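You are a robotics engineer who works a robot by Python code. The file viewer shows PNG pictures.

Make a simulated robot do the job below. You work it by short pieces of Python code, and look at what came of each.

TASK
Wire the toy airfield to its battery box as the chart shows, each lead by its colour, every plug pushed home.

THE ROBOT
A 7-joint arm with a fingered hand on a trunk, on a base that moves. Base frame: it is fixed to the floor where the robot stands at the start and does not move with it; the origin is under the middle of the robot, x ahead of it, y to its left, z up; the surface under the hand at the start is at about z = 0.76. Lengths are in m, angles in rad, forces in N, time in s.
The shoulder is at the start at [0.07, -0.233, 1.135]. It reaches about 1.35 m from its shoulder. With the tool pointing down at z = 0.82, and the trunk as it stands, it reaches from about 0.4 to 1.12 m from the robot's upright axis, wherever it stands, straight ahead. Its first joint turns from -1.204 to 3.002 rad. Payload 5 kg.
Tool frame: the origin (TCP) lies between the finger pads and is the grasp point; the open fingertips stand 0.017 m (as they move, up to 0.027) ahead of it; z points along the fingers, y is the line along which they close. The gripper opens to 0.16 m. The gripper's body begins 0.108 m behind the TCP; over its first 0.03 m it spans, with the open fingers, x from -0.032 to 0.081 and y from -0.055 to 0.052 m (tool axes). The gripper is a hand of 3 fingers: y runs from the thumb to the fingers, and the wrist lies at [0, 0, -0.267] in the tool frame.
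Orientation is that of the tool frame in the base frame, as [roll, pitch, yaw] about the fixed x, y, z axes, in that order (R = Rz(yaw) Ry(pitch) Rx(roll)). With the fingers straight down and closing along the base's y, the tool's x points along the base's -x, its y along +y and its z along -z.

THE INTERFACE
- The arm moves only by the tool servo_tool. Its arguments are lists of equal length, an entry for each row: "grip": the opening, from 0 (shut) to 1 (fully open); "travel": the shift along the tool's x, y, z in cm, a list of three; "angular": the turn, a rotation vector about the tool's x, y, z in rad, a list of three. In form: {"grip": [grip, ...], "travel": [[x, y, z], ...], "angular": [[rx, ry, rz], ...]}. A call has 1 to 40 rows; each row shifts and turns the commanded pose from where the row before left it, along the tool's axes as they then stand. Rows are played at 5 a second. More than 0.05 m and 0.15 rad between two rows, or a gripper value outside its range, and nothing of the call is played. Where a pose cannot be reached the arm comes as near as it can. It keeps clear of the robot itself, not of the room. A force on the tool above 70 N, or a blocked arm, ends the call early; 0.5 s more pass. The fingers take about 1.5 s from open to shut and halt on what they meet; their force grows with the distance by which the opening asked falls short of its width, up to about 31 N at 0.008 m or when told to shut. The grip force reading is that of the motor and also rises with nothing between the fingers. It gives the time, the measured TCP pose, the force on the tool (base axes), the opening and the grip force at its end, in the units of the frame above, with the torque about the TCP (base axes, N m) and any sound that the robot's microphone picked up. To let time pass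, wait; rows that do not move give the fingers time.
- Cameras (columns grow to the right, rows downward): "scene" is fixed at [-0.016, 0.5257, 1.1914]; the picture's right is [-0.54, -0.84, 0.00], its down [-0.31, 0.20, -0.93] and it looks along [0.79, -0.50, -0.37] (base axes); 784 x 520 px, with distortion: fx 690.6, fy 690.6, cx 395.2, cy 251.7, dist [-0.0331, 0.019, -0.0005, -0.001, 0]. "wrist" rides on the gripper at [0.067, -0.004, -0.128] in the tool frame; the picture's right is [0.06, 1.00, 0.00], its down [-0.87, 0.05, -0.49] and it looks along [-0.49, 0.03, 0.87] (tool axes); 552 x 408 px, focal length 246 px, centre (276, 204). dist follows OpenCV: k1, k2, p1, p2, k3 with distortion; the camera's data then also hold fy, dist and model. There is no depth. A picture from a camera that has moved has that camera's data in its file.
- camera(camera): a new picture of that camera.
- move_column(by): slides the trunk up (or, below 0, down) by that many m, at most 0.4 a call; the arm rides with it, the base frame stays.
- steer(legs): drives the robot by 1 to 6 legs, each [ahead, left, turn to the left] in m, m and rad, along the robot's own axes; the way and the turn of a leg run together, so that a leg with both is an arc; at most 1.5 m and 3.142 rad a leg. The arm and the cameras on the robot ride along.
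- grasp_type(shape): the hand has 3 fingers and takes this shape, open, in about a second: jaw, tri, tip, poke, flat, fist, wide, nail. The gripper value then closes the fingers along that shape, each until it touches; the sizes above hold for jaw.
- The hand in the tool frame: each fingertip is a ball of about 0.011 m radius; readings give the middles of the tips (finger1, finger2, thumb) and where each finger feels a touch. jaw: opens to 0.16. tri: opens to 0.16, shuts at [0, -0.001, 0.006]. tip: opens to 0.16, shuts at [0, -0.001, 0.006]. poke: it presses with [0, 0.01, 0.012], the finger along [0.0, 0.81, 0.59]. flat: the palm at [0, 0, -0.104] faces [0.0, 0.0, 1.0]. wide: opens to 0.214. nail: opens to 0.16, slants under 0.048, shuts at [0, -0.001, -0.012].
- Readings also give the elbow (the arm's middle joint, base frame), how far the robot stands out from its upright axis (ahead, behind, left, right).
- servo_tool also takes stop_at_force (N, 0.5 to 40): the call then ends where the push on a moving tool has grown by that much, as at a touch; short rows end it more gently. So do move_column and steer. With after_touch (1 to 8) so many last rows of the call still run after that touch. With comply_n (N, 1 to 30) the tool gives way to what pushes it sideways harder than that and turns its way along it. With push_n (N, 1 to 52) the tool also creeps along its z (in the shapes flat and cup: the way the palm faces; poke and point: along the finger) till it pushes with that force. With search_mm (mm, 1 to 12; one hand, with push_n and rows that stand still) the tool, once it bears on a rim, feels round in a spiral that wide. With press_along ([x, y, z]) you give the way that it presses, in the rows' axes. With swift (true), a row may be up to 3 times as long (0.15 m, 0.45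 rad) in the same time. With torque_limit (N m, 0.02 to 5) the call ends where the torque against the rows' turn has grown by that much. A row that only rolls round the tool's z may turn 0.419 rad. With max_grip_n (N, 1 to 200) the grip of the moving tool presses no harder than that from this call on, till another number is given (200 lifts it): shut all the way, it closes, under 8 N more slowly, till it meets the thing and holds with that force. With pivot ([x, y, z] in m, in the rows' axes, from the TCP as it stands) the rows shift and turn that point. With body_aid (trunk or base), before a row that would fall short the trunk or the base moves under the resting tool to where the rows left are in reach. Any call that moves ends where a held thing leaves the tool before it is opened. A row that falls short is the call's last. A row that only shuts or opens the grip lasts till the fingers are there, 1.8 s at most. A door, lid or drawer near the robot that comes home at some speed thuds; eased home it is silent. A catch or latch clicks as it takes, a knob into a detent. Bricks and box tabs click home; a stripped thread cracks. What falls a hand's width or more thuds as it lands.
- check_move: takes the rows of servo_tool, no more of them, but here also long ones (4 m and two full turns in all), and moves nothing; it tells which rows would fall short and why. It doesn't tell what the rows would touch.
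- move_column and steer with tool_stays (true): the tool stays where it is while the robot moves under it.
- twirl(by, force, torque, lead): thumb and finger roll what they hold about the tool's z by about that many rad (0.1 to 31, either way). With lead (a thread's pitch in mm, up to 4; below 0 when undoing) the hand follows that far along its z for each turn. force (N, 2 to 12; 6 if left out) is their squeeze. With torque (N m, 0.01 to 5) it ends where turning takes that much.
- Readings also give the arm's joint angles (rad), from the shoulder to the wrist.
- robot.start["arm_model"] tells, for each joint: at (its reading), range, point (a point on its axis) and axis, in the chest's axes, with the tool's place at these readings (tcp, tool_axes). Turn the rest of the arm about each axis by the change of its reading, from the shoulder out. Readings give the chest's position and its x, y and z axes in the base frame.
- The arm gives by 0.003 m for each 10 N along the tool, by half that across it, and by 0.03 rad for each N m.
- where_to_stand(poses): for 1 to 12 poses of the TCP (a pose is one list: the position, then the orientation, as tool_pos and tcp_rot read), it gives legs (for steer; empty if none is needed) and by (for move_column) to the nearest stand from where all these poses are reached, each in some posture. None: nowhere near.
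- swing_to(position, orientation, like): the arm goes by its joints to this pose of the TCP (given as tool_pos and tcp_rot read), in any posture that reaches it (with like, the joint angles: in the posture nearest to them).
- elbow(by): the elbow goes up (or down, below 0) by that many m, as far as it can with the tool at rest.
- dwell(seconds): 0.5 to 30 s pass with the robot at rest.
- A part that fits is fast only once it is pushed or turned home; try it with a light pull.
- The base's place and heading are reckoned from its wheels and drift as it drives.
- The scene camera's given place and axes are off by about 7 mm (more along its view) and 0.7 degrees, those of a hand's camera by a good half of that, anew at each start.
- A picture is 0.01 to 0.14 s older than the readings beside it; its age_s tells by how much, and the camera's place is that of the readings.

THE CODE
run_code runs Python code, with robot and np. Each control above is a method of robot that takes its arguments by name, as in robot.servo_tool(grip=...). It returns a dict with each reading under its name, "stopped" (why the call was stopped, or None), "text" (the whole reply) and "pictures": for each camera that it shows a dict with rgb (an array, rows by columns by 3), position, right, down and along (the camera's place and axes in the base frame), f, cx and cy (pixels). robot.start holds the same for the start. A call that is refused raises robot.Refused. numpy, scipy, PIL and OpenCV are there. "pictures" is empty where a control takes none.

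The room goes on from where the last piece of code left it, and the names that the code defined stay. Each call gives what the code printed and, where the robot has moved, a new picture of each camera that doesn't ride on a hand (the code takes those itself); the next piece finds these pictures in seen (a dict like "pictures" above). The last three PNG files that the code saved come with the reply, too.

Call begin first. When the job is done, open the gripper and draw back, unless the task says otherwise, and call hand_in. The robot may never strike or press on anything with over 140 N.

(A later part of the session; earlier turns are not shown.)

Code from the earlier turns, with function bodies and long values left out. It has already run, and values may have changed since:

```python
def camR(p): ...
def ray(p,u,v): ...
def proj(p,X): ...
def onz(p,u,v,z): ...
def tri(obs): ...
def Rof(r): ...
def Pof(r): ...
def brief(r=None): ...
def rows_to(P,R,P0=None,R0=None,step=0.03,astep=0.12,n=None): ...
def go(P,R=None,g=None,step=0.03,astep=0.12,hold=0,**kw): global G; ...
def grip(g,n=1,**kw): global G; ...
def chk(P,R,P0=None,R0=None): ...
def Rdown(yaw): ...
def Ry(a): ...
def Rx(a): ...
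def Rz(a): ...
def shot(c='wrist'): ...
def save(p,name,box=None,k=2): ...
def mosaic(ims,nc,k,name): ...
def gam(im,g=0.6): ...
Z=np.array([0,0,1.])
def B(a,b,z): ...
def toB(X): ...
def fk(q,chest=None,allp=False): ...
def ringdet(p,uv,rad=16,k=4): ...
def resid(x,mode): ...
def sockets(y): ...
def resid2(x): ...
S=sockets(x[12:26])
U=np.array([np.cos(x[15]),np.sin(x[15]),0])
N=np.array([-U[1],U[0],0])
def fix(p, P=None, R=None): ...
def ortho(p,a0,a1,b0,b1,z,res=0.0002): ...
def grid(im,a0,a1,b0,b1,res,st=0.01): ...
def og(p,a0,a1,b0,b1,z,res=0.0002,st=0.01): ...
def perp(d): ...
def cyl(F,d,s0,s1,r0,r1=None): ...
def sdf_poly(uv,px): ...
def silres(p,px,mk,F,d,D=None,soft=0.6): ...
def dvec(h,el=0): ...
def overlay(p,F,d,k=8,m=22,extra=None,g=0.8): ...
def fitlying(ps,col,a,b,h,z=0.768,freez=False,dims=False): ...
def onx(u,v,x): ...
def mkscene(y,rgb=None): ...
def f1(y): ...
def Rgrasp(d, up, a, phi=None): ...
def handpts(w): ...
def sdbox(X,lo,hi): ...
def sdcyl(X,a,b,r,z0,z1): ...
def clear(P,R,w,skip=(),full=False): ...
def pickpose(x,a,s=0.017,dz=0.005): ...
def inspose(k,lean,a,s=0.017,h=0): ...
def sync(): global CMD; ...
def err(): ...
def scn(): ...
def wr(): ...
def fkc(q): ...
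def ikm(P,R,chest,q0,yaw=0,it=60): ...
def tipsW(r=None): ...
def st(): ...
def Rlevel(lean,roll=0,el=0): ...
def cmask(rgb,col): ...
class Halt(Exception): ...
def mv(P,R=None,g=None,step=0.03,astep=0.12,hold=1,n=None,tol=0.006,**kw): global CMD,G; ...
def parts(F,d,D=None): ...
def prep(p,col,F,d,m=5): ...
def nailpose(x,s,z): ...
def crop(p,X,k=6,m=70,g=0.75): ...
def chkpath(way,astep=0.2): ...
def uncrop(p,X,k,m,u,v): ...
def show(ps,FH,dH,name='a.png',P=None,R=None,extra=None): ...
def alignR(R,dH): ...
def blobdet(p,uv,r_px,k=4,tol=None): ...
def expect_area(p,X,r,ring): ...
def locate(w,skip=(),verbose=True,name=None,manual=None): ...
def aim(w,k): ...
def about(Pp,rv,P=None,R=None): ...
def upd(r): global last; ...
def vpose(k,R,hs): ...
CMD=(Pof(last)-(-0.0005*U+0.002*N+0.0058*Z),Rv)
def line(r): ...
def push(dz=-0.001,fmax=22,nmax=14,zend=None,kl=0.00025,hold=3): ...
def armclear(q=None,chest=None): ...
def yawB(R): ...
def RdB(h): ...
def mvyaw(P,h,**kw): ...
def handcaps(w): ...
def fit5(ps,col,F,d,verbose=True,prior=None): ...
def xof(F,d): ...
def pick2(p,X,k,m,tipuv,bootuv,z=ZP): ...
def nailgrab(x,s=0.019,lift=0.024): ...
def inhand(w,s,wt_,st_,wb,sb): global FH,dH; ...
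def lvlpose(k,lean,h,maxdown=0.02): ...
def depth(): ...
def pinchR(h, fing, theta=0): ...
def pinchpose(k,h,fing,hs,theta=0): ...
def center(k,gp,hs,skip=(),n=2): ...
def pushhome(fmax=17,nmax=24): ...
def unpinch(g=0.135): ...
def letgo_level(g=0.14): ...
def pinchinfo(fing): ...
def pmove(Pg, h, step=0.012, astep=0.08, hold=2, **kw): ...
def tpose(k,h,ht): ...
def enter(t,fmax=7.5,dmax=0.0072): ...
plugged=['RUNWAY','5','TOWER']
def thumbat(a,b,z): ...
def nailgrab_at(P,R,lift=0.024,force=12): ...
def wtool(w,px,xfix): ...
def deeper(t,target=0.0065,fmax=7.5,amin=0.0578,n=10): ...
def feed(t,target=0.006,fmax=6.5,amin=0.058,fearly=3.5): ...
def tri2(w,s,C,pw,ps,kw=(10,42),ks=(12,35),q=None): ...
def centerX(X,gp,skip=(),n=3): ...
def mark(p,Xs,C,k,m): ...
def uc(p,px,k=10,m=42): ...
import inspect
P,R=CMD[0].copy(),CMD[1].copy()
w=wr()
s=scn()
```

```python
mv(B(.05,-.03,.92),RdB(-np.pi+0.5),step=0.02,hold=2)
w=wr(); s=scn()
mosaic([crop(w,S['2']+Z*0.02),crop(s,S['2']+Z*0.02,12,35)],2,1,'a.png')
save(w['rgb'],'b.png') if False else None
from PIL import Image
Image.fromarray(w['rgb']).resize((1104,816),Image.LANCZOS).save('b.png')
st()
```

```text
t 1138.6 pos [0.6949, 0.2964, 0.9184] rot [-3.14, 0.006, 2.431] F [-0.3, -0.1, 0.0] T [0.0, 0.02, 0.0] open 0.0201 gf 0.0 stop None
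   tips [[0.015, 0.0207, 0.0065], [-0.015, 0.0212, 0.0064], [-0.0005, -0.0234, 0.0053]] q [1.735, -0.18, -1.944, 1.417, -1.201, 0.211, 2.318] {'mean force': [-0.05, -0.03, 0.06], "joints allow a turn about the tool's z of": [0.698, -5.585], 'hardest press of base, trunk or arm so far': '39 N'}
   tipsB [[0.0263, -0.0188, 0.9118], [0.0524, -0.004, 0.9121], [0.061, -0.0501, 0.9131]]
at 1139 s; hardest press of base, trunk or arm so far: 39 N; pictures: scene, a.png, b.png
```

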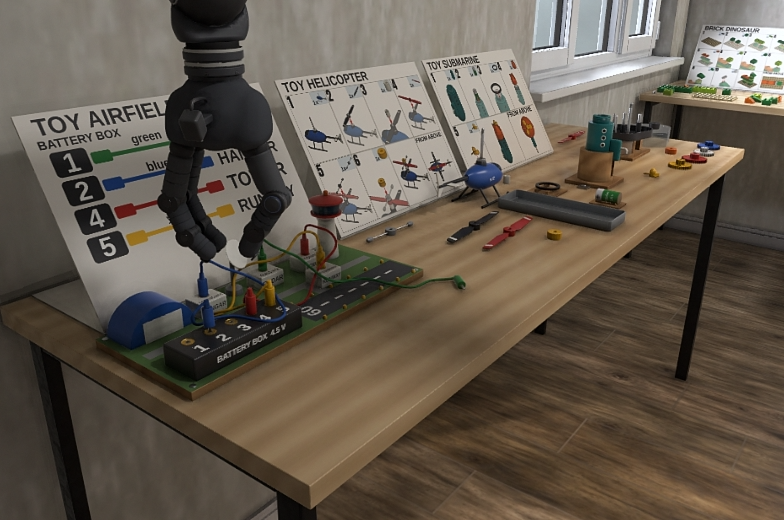

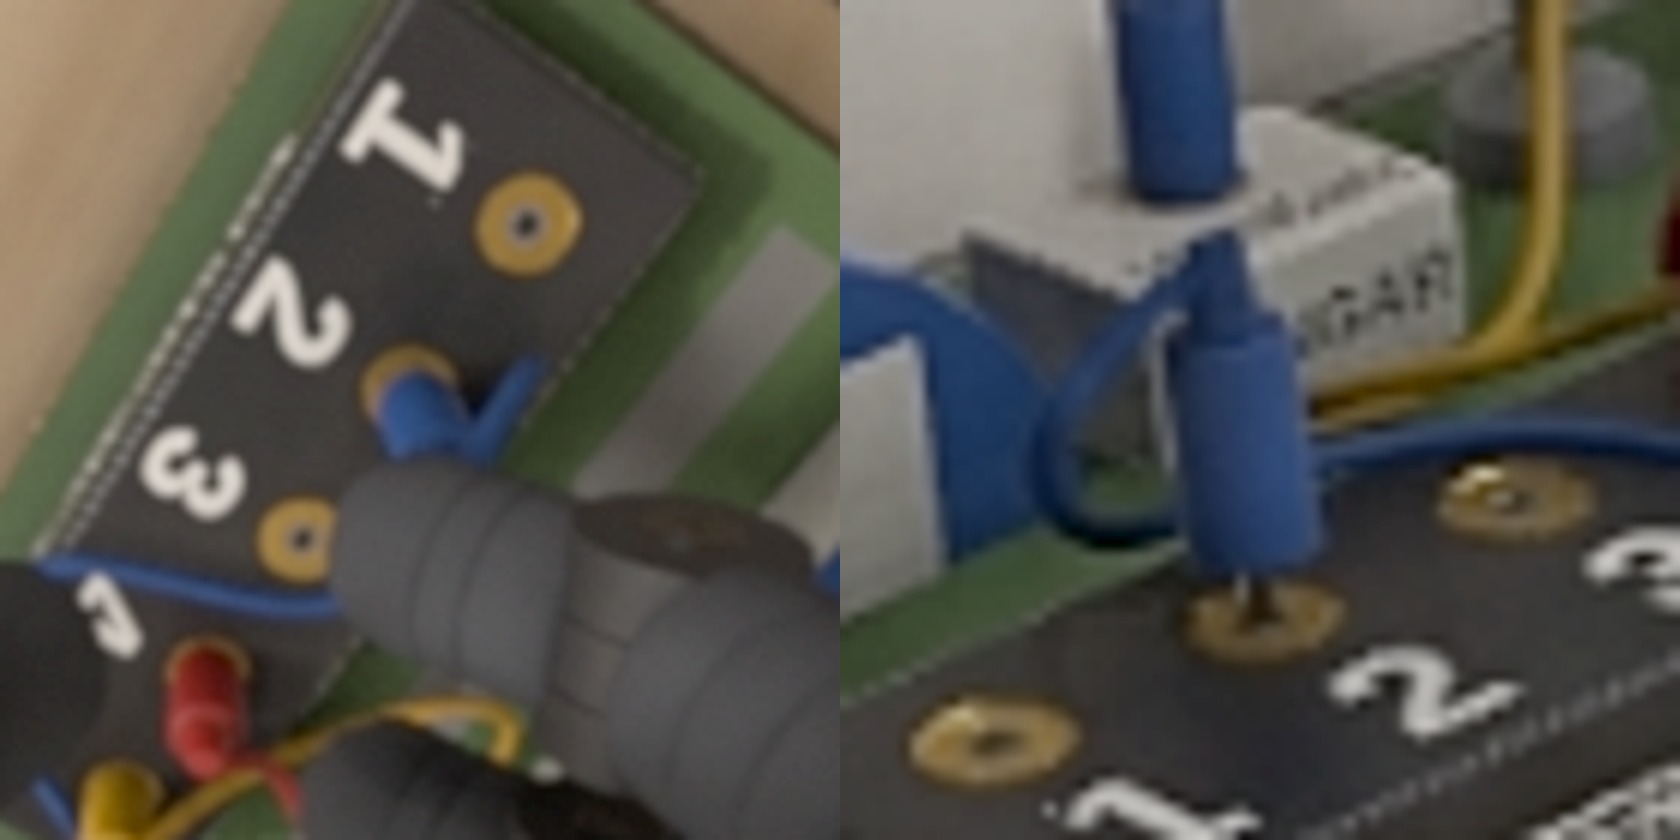

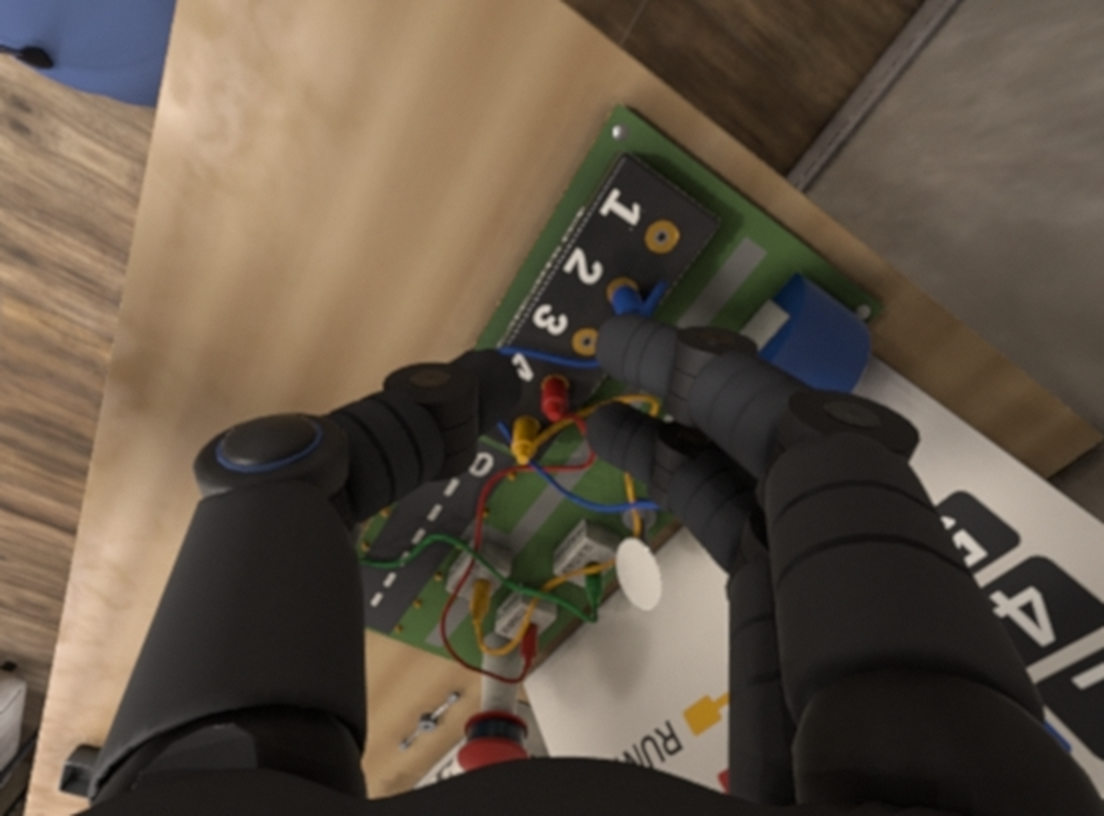

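```python
K='2'; fing=+1; hs=0.0072+0.0175
P,R,gp=pinchpose(K,np.radians(108),fing,hs,theta=0)
print(toB(P),np.degrees(yawB(R)) if callable(yawB) else None, gp)
print(CMD[1][:,0]@U,CMD[1][:,0]@N)
print(R[:,0]@U,R[:,0]@N)
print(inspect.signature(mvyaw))
```

```text
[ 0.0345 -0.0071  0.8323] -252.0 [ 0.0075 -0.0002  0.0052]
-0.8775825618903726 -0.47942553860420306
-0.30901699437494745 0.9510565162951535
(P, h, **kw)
at 1139 s; hardest press of base, trunk or arm so far: 39 N; pictures: none, as the robot has not moved
```

```python
Pm=B(.04,-.02,.92)
for hh in [-65,20,108]:
    mv(Pm,RdB(np.radians(hh)),astep=0.14,hold=1)
    print(hh, CMD[1][:,0]@U,CMD[1][:,0]@N)
mv(P+Z*0.04,R,step=0.01,hold=3,stop_at_force=3)
w=wr(); s=scn()
mosaic([crop(w,S['2']+Z*0.02),crop(s,S['2']+Z*0.02,12,35)],2,1,'a.png')
st()
```

```text
-65 0.42261826174069944 -0.9063077870366499
20 0.9396926207859083 0.3420201433256688
108 -0.30901699437494745 0.9510565162951535
t 1149.7 pos [0.7112, 0.3206, 0.8712] rot [3.137, 0.001, 0.681] F [0.8, 0.3, -0.2] T [0.02, 0.01, 0.04] open 0.0201 gf 0.0 stop None
   tips [[0.015, 0.0207, 0.0065], [-0.015, 0.0212, 0.0064], [-0.0005, -0.0234, 0.0053]] q [1.733, -0.271, -2.094, 1.314, -1.059, 0.283, -2.204] {'mean force': [-0.21, 0.29, -0.3], "joints allow a turn about the tool's z of": [5.411, -1.047], 'hardest press of base, trunk or arm so far': '39 N'}
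   tipsB [[0.0475, 0.0147, 0.8648], [0.0574, -0.0136, 0.8649], [0.0104, -0.0139, 0.8658]]
at 1150 s; hardest press of base, trunk or arm so far: 39 N; pictures: scene, a.png
```

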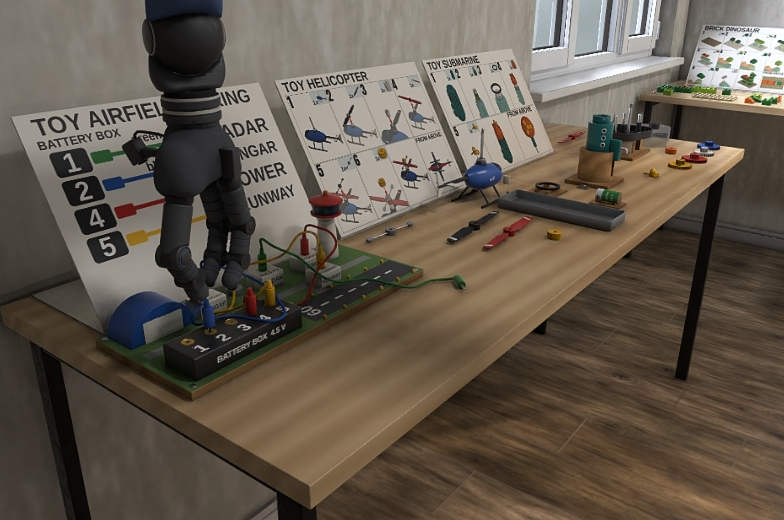

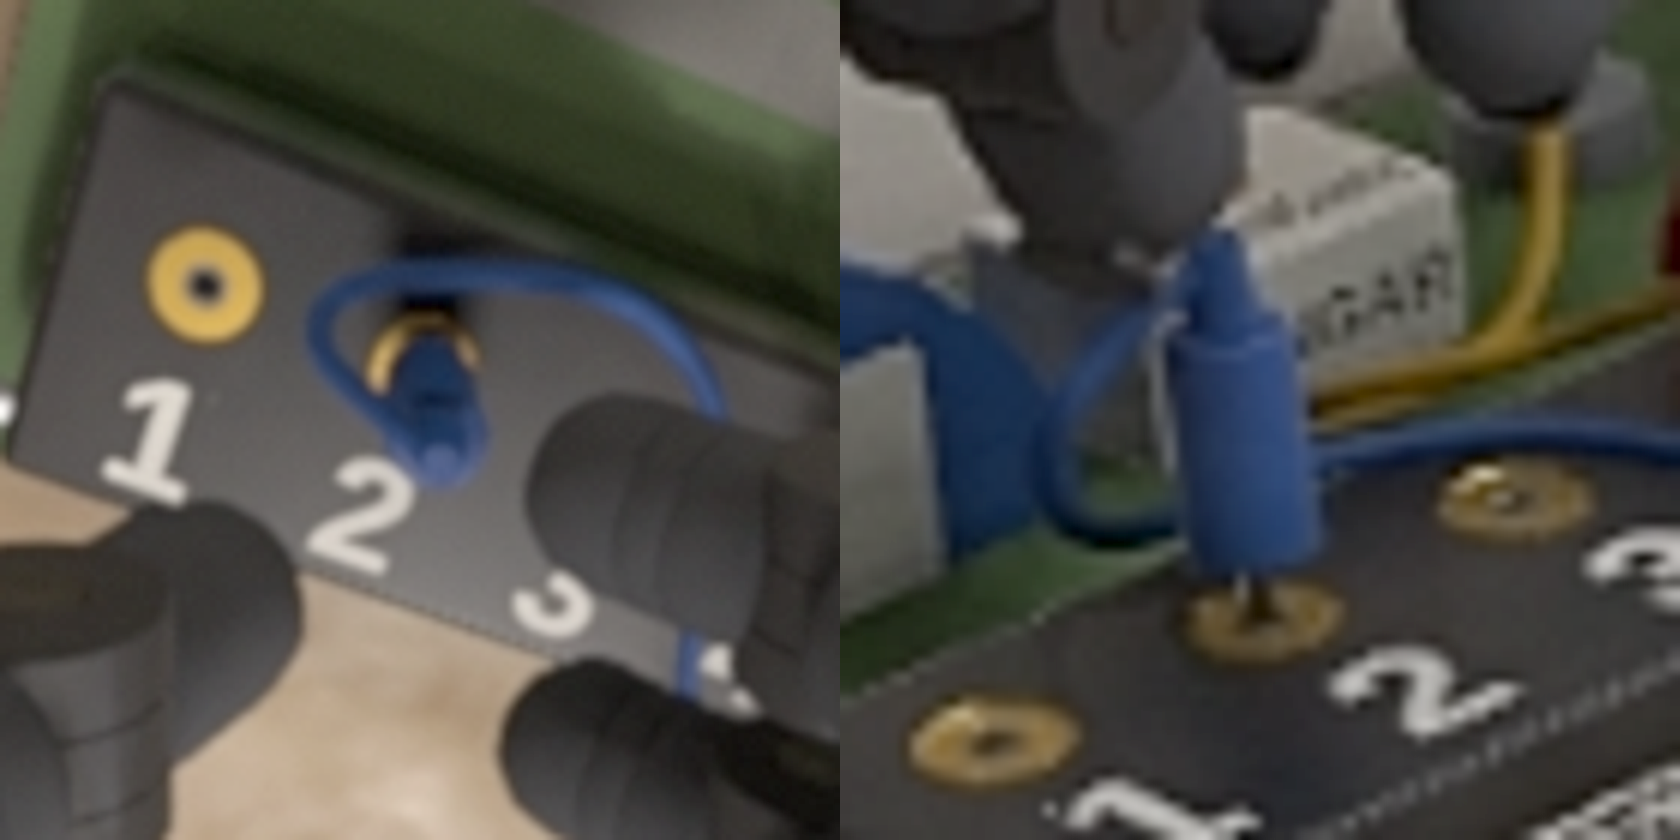

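```python
mv(P,R,step=0.005,hold=3,stop_at_force=3)
center(K,gp,hs,skip=['2','3'])
w=wr(); s=scn()
mosaic([crop(w,S['2']+Z*0.02),crop(s,S['2']+Z*0.02,12,35)],2,1,'a.png')
st()
```

```text
locate d(a,b,z)mm [-0.2 -0.3  0.4] rot [-0.0006 -0.0006  0.0001] [('1', 1.09, [-0.0, -0.0]), ('L11', np.float64(1.22), [-0.3, 0.1]), ('L30', np.float64(1.19), [0.3, 0.1])]
   off [-1.   1.1 -2.3]
   off [-0.9 -0.4 -0. ]
t 1154.1 pos [0.7101, 0.3172, 0.8307] rot [3.137, 0.001, 0.679] F [-0.1, -1.1, 0.8] T [0.01, -0.03, 0.0] open 0.0201 gf 0.1 stop None
   tips [[0.015, 0.0207, 0.0065], [-0.015, 0.0212, 0.0064], [-0.0005, -0.0234, 0.0053]] q [1.674, -0.262, -2.077, 1.29, -1.086, 0.23, -2.238] {'mean force': [-0.37, 0.12, 0.06], "joints allow a turn about the tool's z of": [5.411, -1.047], 'hardest press of base, trunk or arm so far': '39 N'}
   tipsB [[0.0503, 0.0125, 0.8243], [0.0601, -0.0159, 0.8244], [0.0132, -0.016, 0.8253]]
at 1154 s; hardest press of base, trunk or arm so far: 39 N; pictures: scene, a.png
```

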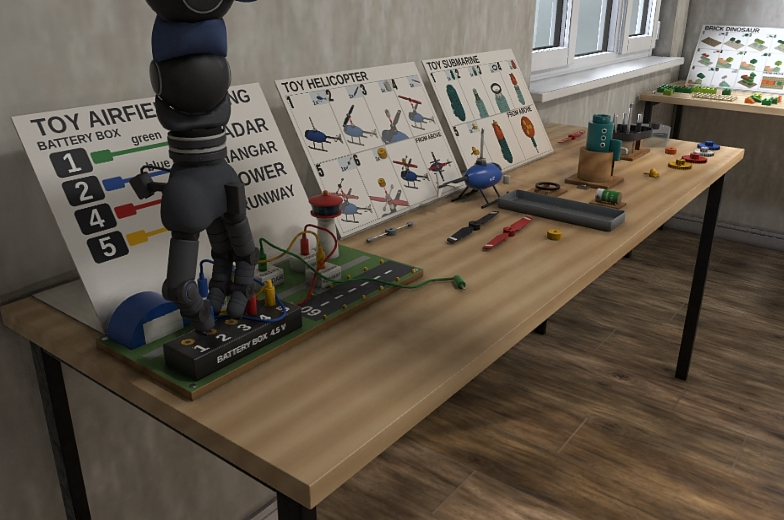

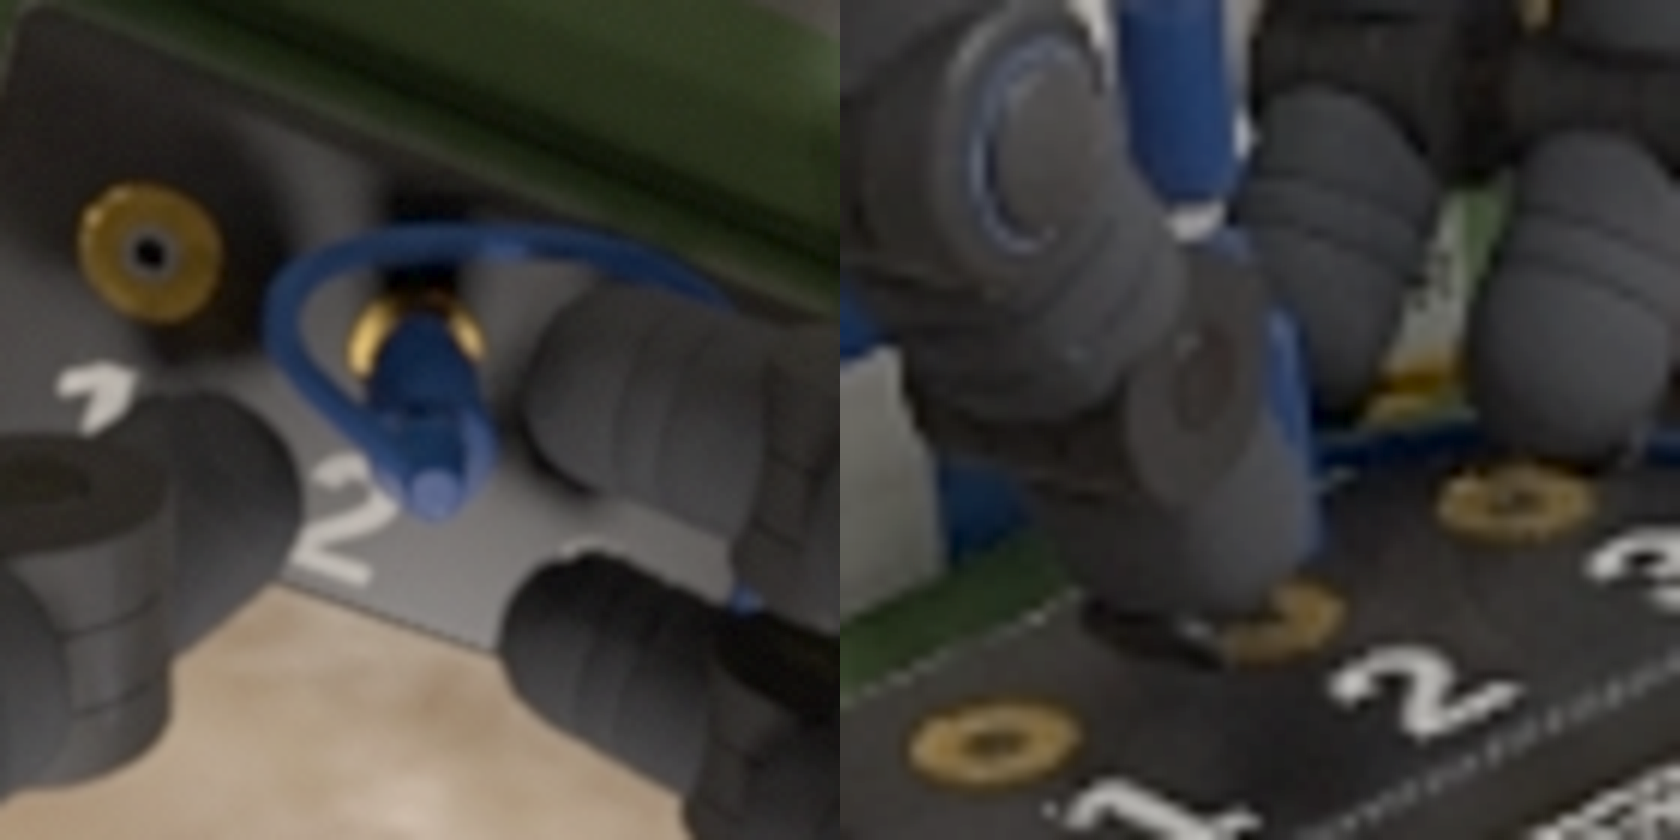

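```python
mv(CMD[0]+Z*0.0015+N*0.0007,step=0.002,hold=2)
grip(0,4,max_grip_n=7)
pinchinfo(fing)
w=wr(); s=scn()
mosaic([crop(w,S['2']+Z*0.02),crop(s,S['2']+Z*0.02,12,35)],2,1,'a.png')
st()
```

```text
pinch centre [9.2 2.5 6.6] span 30.0 off line 1.3 gf 7.4
t 1156.4 pos [0.71, 0.3175, 0.8333] rot [3.137, 0.001, 0.681] F [-1.1, -0.2, 0.1] T [-0.01, -0.03, 0.02] open 0.0003 gf 7.4 stop None
   tips [[0.0148, 0.0146, 0.0084], [-0.0154, 0.007, 0.0038], [-0.0004, -0.0111, 0.0054]] q [1.676, -0.262, -2.075, 1.29, -1.086, 0.232, -2.238] {'mean force': [-0.27, 0.14, 0.21], 'touch': [[0.0118, 0.0082, 0.0074], None, [0.0065, -0.0032, 0.0059]], "joints allow a turn about the tool's z of": [5.411, -1.047], 'hardest press of base, trunk or arm so far': '39 N'}
   tipsB [[0.0442, 0.0104, 0.825], [0.0465, -0.0207, 0.8295], [0.0246, -0.0121, 0.8278]]
at 1156 s; hardest press of base, trunk or arm so far: 39 N; pictures: scene, a.png
```

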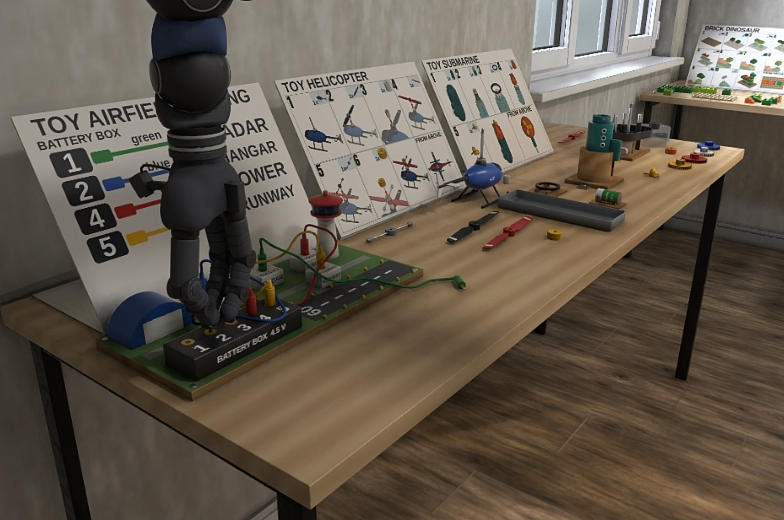

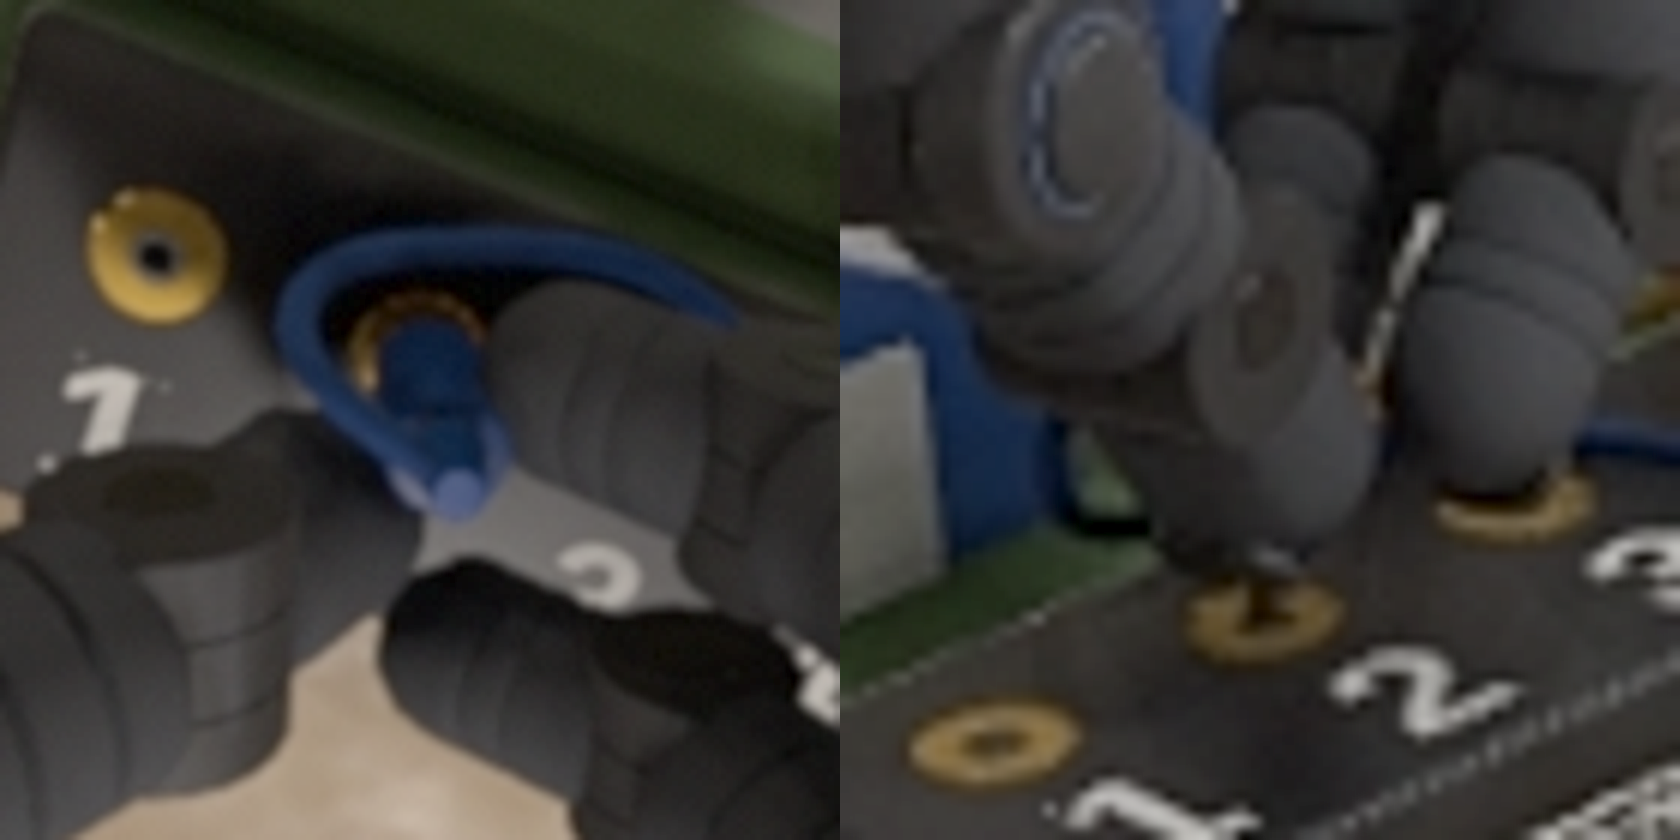

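```python
grip(0,3,max_grip_n=24)
pinchinfo(fing)
pushhome()
w=wr(); s=scn()
mosaic([crop(w,S['2']+Z*0.02),crop(s,S['2']+Z*0.02,12,35)],2,1,'a.png')
st()
```

```text
pinch centre [8.  2.4 5.2] span 28.8 off line 0.6 gf 24.1
   pos [ 35.5  -8.1 832.9] cmdz 835.2 F [-1.07, 1.02, 0.35] T [0.02, -0.01, 0.0] gf 23.5 op 0.0003 [[0.0126, 0.0079, 0.0059], None, [0.0043, -0.0033, 0.0057]]
   pos [ 35.4  -7.9 832.8] cmdz 834.2 F [-1.04, 0.7, 0.14] T [0.01, 0.0, -0.01] gf 24.4 op 0.0003 [[0.0121, 0.0085, 0.0066], None, [0.0045, -0.0029, 0.005]]
   pos [ 34.6  -6.6 832.1] cmdz 833.2 F [-0.57, 0.68, 2.98] T [-0.01, -0.01, 0.01] gf 23.7 op 0.0003 [[0.0123, 0.008, 0.0058], None, [0.0044, -0.0027, 0.0043]]
   pos [ 34.8  -6.8 831.7] cmdz 832.2 F [-0.43, 0.2, 4.72] T [0.03, -0.04, 0.02] gf 24.2 op 0.0003 [[0.0123, 0.0079, 0.0072], None, [0.0037, -0.0028, 0.0046]]
   pos [ 34.8  -6.9 831.6] cmdz 831.2 F [-0.1, 0.46, 5.24] T [0.01, -0.03, 0.02] gf 23.8 op 0.0003 [[0.0121, 0.0077, 0.0059], None, [0.0045, -0.0027, 0.0055]]
   pos [ 34.6  -7.5 830.4] cmdz 830.2 F [-0.54, 0.81, 6.46] T [0.06, 0.0, 0.0] gf 24.4 op 0.0003 [[0.0117, 0.0079, 0.0057], None, [0.0041, -0.0029, 0.0047]]
   pos [ 34.   -7.7 830. ] cmdz 829.2 F [-1.26, -0.56, 8.38] T [0.0, -0.05, 0.05] gf 24.3 op 0.0003 [[0.0109, 0.0069, 0.0066], None, [0.0043, -0.0026, 0.0053]]
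   pos [ 35.   -7.8 831.5] cmdz 828.2 F [-1.27, -0.08, 9.94] T [0.02, -0.08, 0.0] gf 23.6 op 0.0003 [[0.0118, 0.0078, 0.0056], None, [0.0041, -0.003, 0.0058]]
   pos [ 35.1  -8.  831.2] cmdz 827.2 F [-1.79, -0.13, 12.22] T [0.03, -0.08, -0.02] gf 23.7 op 0.0003 [[0.012, 0.0084, 0.0062], None, [0.0039, -0.0037, 0.0042]]
   pos [ 35.4  -8.6 829.3] cmdz 826.2 F [-1.48, -0.82, 11.31] T [0.05, -0.14, 0.0] gf 24.5 op 0.0003 [[0.0121, 0.0087, 0.0059], None, [0.0043, -0.0031, 0.0049]]
   pos [ 35.   -8.8 829. ] cmdz 825.2 F [-1.64, -0.58, 13.24] T [0.05, -0.14, 0.0] gf 23.8 op 0.0003 [[0.0119, 0.0074, 0.0061], None, [0.0042, -0.0026, 0.0048]]
   pos [ 34.7  -9.8 828.3] cmdz 824.2 F [-0.89, -0.63, 13.08] T [-0.01, -0.11, 0.0] gf 23.4 op 0.0003 [[0.0124, 0.0073, 0.006], None, [0.0047, -0.0024, 0.0053]]
   pos [ 34.8  -8.3 825.9] cmdz 823.2 F [-1.47, -0.43, 10.82] T [0.01, -0.11, 0.01] gf 23.9 op 0.0003 [[0.0118, 0.0075, 0.0059], None, [0.0036, -0.0038, 0.0048]]
  !! heard: snap
   pos [ 34.1  -9.2 824.5] cmdz 822.2 F [-0.52, -0.39, 8.66] T [0.02, -0.09, 0.05] gf 23.8 op 0.0003 [[0.0127, 0.0083, 0.0057], None, [0.0039, -0.0044, 0.0047]]
   pos [ 34.2  -9.2 824.4] cmdz 821.2 F [-0.95, 0.79, 9.98] T [0.03, -0.13, 0.03] gf 23.8 op 0.0003 [[0.0122, 0.0077, 0.0061], None, [0.0036, -0.003, 0.0047]]
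   pos [ 33.9  -9.  824.1] cmdz 820.2 F [-2.27, -0.92, 12.46] T [0.03, -0.06, 0.0] gf 24.0 op 0.0003 [[0.0124, 0.0082, 0.0066], None, [0.0037, -0.0034, 0.005]]
   pos [ 34.8  -9.6 824.6] cmdz 819.2 F [-0.74, -1.0, 14.56] T [0.04, -0.13, -0.04] gf 23.5 op 0.0003 [[0.0118, 0.0072, 0.0063], None, [0.0045, -0.0033, 0.0055]]
   pos [ 35.   -9.6 824.4] cmdz 818.2 F [-1.79, -0.79, 16.95] T [0.02, -0.12, 0.0] gf 24.6 op 0.0003 [[0.0119, 0.0076, 0.0065], None, [0.0038, -0.0036, 0.0053]]
   pos [ 33.4  -8.9 823.1] cmdz 817.2 F [-3.2, 0.64, 19.12] T [0.07, -0.22, 0.01] gf 23.9 op 0.0005 [[0.0126, 0.0075, 0.0055], None, [0.0043, -0.0034, 0.0038]]
t 1174.9 pos [0.7088, 0.3187, 0.8231] rot [3.135, -0.007, 0.682] F [-3.8, 2.0, 19.4] T [0.07, -0.22, 0.01] open 0.0005 gf 23.9 stop None
   tips [[0.0145, 0.0144, 0.0062], [-0.0158, 0.0014, 0.0016], [0.0, -0.0097, 0.0043]] q [1.662, -0.264, -2.084, 1.288, -1.075, 0.216, -2.236] {'mean force': [-3.2, 0.64, 19.12], 'touch': [[0.0126, 0.0075, 0.0055], None, [0.0043, -0.0034, 0.0038]], "joints allow a turn about the tool's z of": [5.411, -1.047], 'hardest press of base, trunk or arm so far': '39 N'}
   tipsB [[0.0425, 0.0094, 0.8171], [0.0397, -0.0235, 0.8214], [0.0242, -0.012, 0.8187]]
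at 1175 s; hardest press of base, trunk or arm so far: 39 N; pictures: scene, a.png
```

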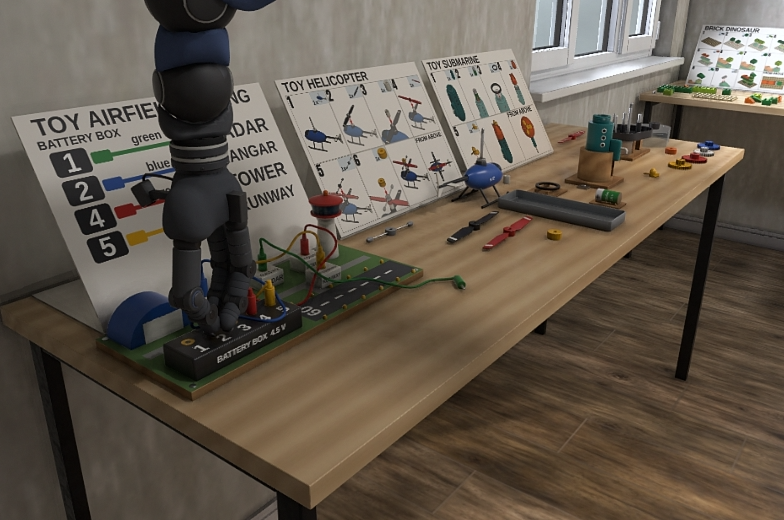

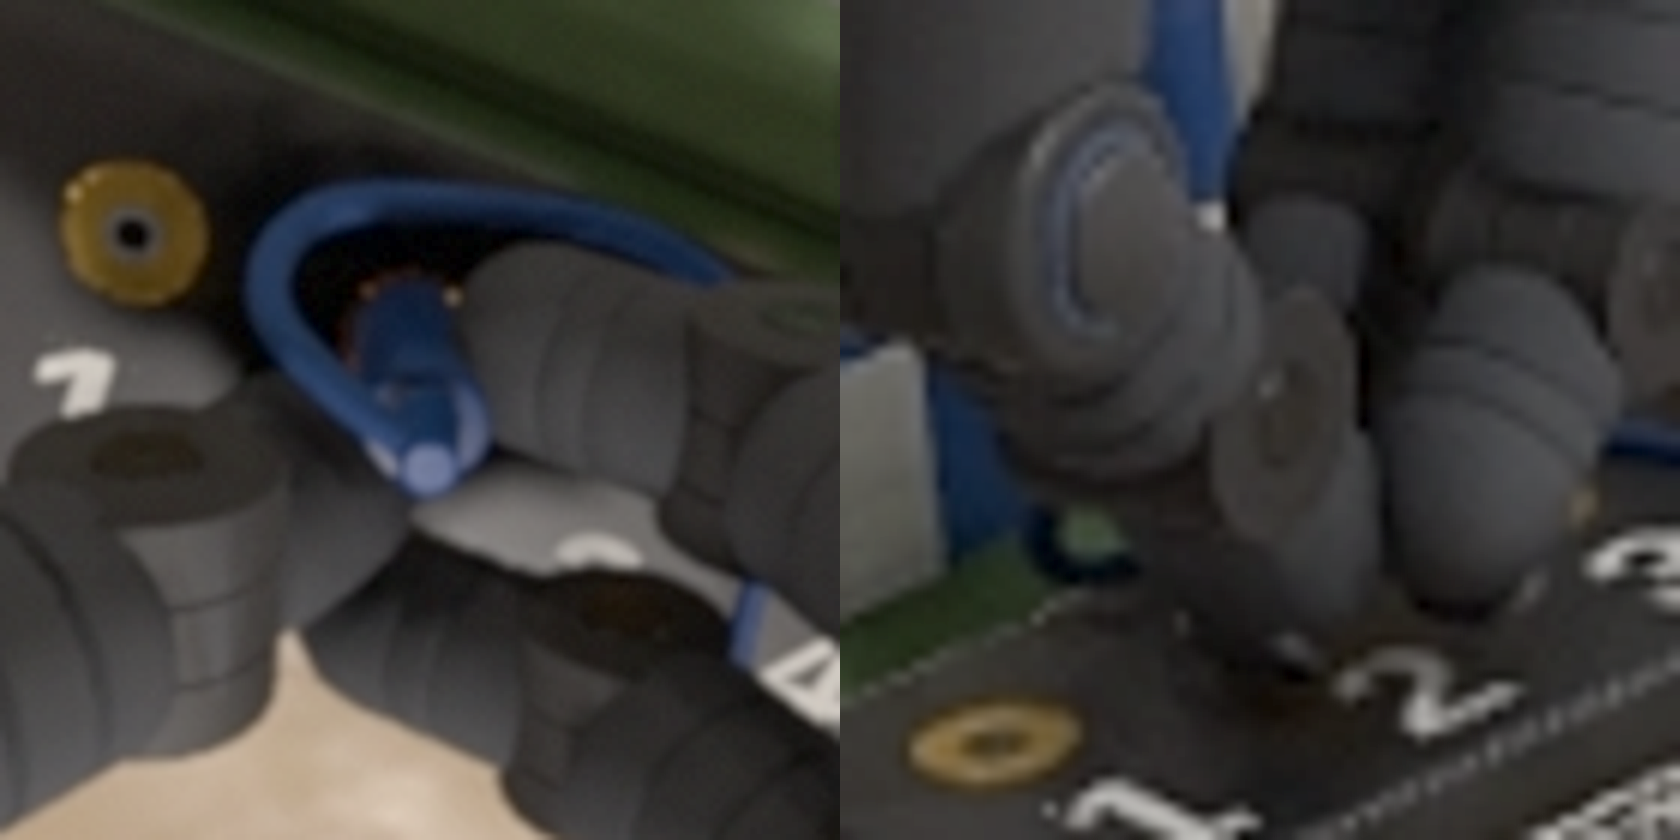

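```python
unpinch(0.125)
mv(CMD[0]+Z*0.05,step=0.006,hold=2,stop_at_force=3)
plugged.append('2')
w=wr(); s=scn()
mosaic([crop(w,S['2']+Z*0.02),crop(s,S['2']+Z*0.02,12,35)],2,1,'a.png')
st()
```

```text
pos [ 34.4 -10.2 824.2] cmdz 825.2 F [2.08, 0.86, 2.09] T [0.0, -0.1, 0.0] gf 24.0 op 0.0002 [[0.0125, 0.0081, 0.0054], None, [0.0025, -0.0032, 0.0039]]
   pos [ 34.  -12.8 822.2] cmdz 825.2 F [0.77, 0.19, 0.74] T [0.03, 0.02, 0.01] gf 0.1 op 0.0205 None
t 1180.6 pos [0.7058, 0.3172, 0.8741] rot [3.137, 0.001, 0.679] F [0.3, -0.5, 0.4] T [0.01, 0.03, 0.03] open 0.0205 gf 0.2 stop None
   tips [[0.0157, 0.0207, 0.0059], [-0.0146, 0.0195, 0.0051], [0.0003, -0.0226, 0.0052]] q [1.726, -0.246, -2.039, 1.332, -1.115, 0.255, -2.218] {'mean force': [-0.17, -0.05, 0.29], "joints allow a turn about the tool's z of": [5.411, -1.047], 'hardest press of base, trunk or arm so far': '39 N'}
   tipsB [[0.0485, 0.0091, 0.8683], [0.0569, -0.0201, 0.8691], [0.0122, -0.0191, 0.8688]]
at 1181 s; hardest press of base, trunk or arm so far: 39 N; pictures: scene, a.png
```

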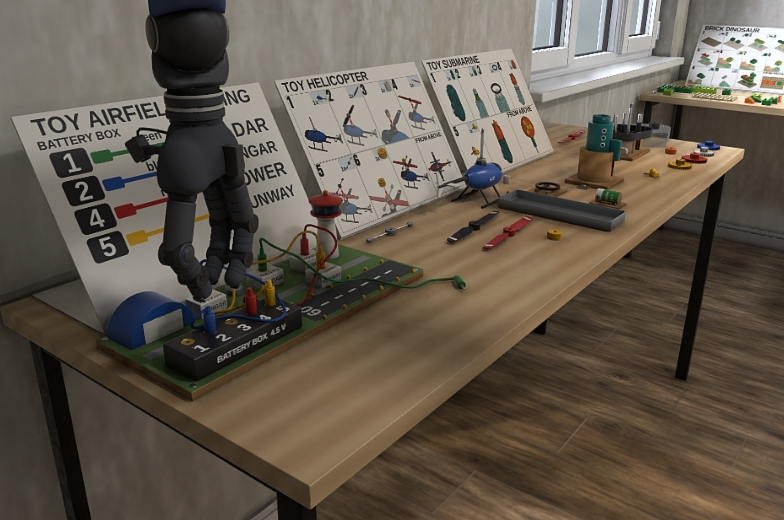

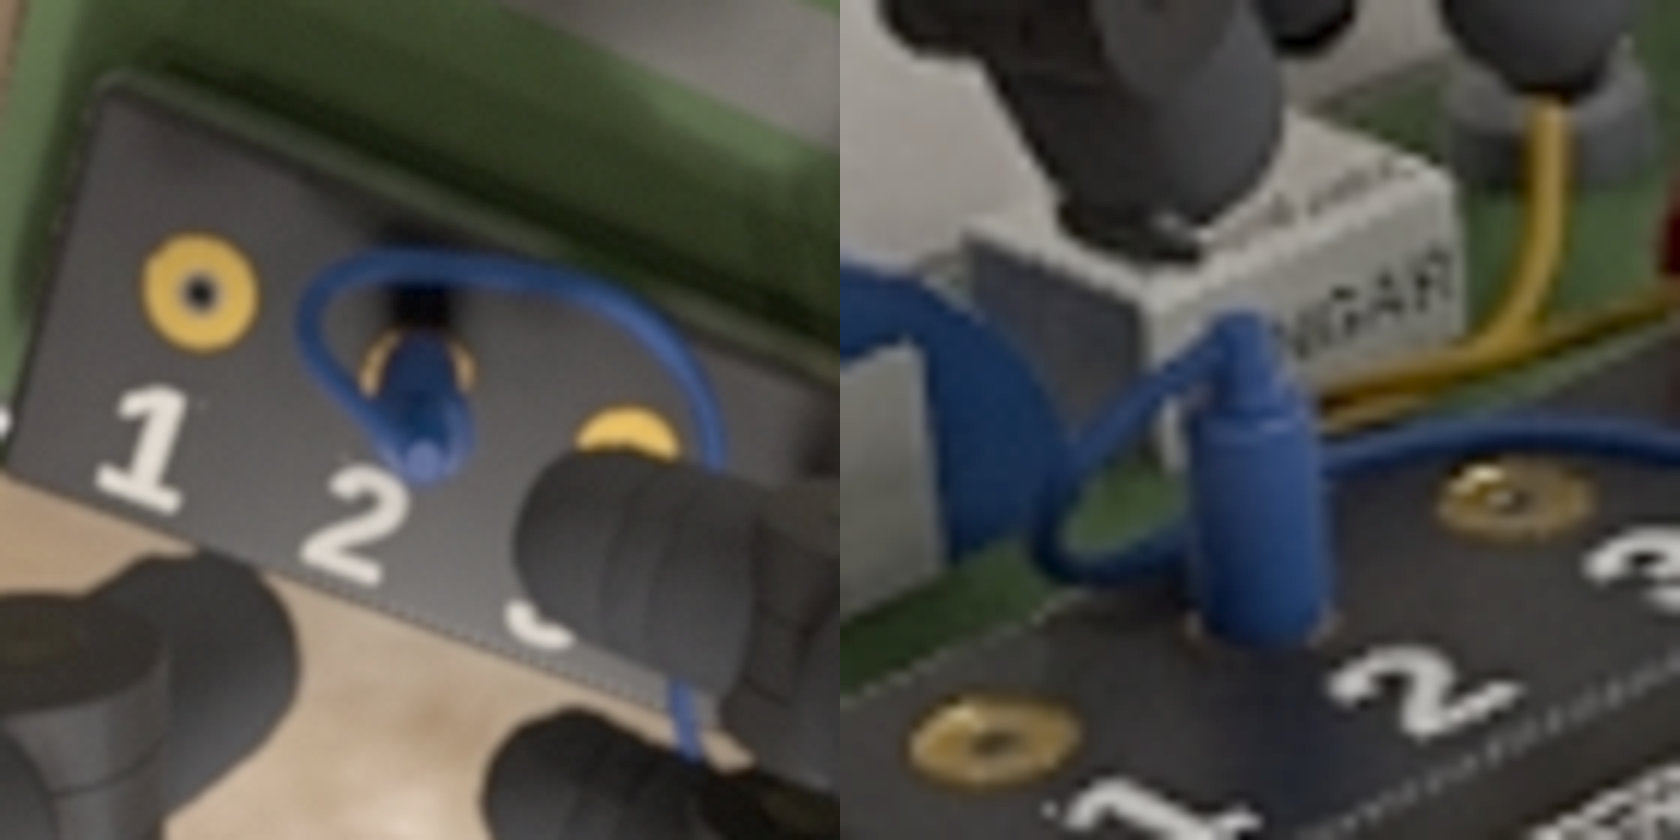

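```python
from scipy.spatial.transform import Rotation as Rot
def pose6(P,R): return list(map(float,P))+list(map(float,Rot.from_matrix(R).as_euler('xyz')))
for ln in [-103,-106,-109,-112,-116,-120,-130]:
    out=lvlpose('1',np.radians(ln),-0.0065,maxdown=0.02)
    P1,R1=out[0],out[1]
    r=robot.where_to_stand(poses=[pose6(P1,R1),pose6(P1+Z*0.05,R1)])
    print(ln,toB(P1).round(4),[clear(P1,R1,o) for o in (0.004,0.0176)],{k:r[k] for k in r if k in('legs','by')})
```

```text
-103 [-0.0064  0.0015  0.8285] [{'plug5': (-35.8, 11), 'bat': (-21.5, 11), 'plug4': (-6.2, 9), 'boxRUNWAY': (-3.4, 11)}, {'plug5': (-35.8, 11), 'bat': (-21.5, 11), 'plug4': (-6.2, 9), 'boxRUNWAY': (-3.4, 11)}] {'legs': [], 'by': -0.2}
-106 [-0.0064  0.0015  0.8285] [{'plug5': (-35.8, 11), 'bat': (-21.5, 11), 'plug4': (-6.2, 9), 'boxRUNWAY': (-3.3, 11)}, {'plug5': (-35.8, 11), 'bat': (-21.5, 11), 'plug4': (-6.2, 9), 'boxRUNWAY': (-3.3, 11)}] {'legs': [], 'by': -0.2}
-109 [-0.0064  0.0015  0.8285] [{'plug5': (-35.8, 11), 'bat': (-21.5, 11), 'plug4': (-6.2, 9), 'boxRUNWAY': (-3.1, 11)}, {'plug5': (-35.8, 11), 'bat': (-21.5, 11), 'plug4': (-6.2, 9), 'boxRUNWAY': (-3.1, 11)}] {'legs': [], 'by': -0.2}
-112 [-0.0064  0.0015  0.8285] [{'plug5': (-35.7, 11), 'bat': (-21.5, 11), 'plug4': (-6.2, 9), 'boxRUNWAY': (-3.0, 11)}, {'plug5': (-35.7, 11), 'bat': (-21.5, 11), 'plug4': (-6.2, 9), 'boxRUNWAY': (-3.0, 11)}] {'legs': [], 'by': -0.2}
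-116 [-0.0064  0.0015  0.8285] [{'plug5': (-35.7, 11), 'bat': (-21.5, 11), 'plug4': (-6.1, 9), 'boxRUNWAY': (-2.7, 11)}, {'plug5': (-35.7, 11), 'bat': (-21.5, 11), 'plug4': (-6.1, 9), 'boxRUNWAY': (-2.7, 11)}] {'legs': [], 'by': -0.2}
-120 [-0.0064  0.0015  0.8285] [{'plug5': (-35.7, 11), 'bat': (-21.5, 11), 'plug4': (-6.1, 9), 'boxRUNWAY': (-2.5, 11)}, {'plug5': (-35.7, 11), 'bat': (-21.5, 11), 'plug4': (-6.1, 9), 'boxRUNWAY': (-2.5, 11)}] {'legs': [], 'by': -0.2}
-130 [-0.0064  0.0015  0.8285] [{'plug5': (-35.6, 11), 'bat': (-21.5, 11), 'plug4': (-6.1, 9), 'boxRUNWAY': (-2.0, 11)}, {'plug5': (-35.6, 11), 'bat': (-21.5, 11), 'plug4': (-6.1, 9), 'boxRUNWAY': (-2.0, 11)}] {'legs': [], 'by': -0.2}
at 1181 s; hardest press of base, trunk or arm so far: 39 N; pictures: scene
```

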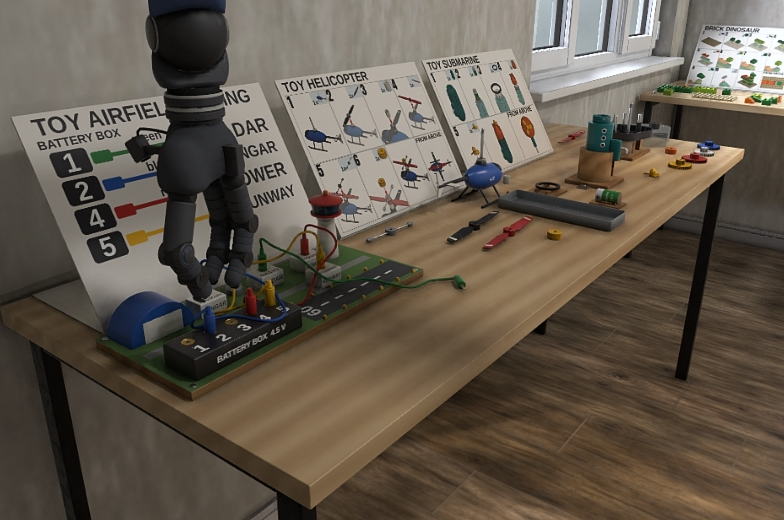

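```python
for ln in [-103,-106,-109,-112,-116,-120,-130]:
    out=lvlpose('1',ln,-0.0065,maxdown=0.02)
    P1,R1=out[0],out[1]
    r=robot.where_to_stand(poses=[pose6(P1,R1),pose6(P1+Z*0.05,R1)])
    print(ln,toB(P1).round(4),np.degrees(np.arctan2(R1[:,2]@N,R1[:,2]@U)).round(1),[clear(P1,R1,o) for o in (0.004,0.0176)],{k:r[k] for k in r if k in('legs','by')})
```

```text
-103 [0.0027 0.006  0.8285] 77.0 [{'plug2': (-3.8, 3), 'bat': (1.6, 4), 'table': (18.7, 11), 'board': (31.6, 4)}, {'plug2': (-9.8, 3), 'bat': (2.1, 4), 'table': (18.7, 11), 'board': (32.1, 4)}] {'legs': [], 'by': 0.0}
-106 [0.003  0.0059 0.8285] 74.0 [{'plug2': (-3.4, 3), 'bat': (1.6, 4), 'table': (19.4, 11), 'board': (31.6, 4)}, {'plug2': (-9.6, 3), 'bat': (2.1, 4), 'table': (19.4, 11), 'board': (32.1, 4)}] {'legs': [], 'by': 0.0}
-109 [0.0033 0.0057 0.8285] 71.0 [{'plug2': (-3.3, 3), 'bat': (1.6, 4), 'table': (20.1, 11), 'board': (31.6, 4)}, {'plug2': (-9.3, 3), 'bat': (2.1, 4), 'table': (20.1, 11), 'board': (32.1, 4)}] {'legs': [], 'by': 0.0}
-112 [0.0036 0.0055 0.8285] 68.0 [{'plug2': (-3.1, 3), 'bat': (1.6, 4), 'table': (20.5, 11), 'board': (31.6, 4)}, {'plug2': (-9.3, 3), 'bat': (2.1, 4), 'table': (20.5, 11), 'board': (32.1, 4)}] {'legs': [], 'by': 0.0}
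-116 [0.004  0.0053 0.8285] 64.0 [{'plug2': (-3.1, 3), 'bat': (1.6, 4), 'table': (21.1, 11), 'board': (31.6, 4)}, {'plug2': (-9.1, 3), 'bat': (2.1, 4), 'table': (21.1, 11), 'board': (32.1, 4)}] {'legs': [], 'by': 0.0}
-120 [0.0043 0.005  0.8285] 60.0 [{'plug2': (-3.1, 3), 'bat': (1.6, 4), 'table': (22.6, 11), 'board': (31.6, 4)}, {'plug2': (-9.3, 3), 'bat': (2.1, 4), 'table': (22.6, 11), 'board': (32.1, 4)}] {'legs': [], 'by': 0.0}
-130 [0.0051 0.0041 0.8285] 50.0 [{'plug2': (-3.6, 3), 'bat': (1.6, 4), 'table': (30.1, 11), 'board': (31.6, 4)}, {'plug2': (-7.3, 3), 'bat': (2.1, 4), 'table': (30.1, 11), 'board': (32.1, 4)}] {'legs': [[-0.15, 0.225, 0.0]], 'by': 0.0}
at 1181 s; hardest press of base, trunk or arm so far: 39 N; pictures: scene
```

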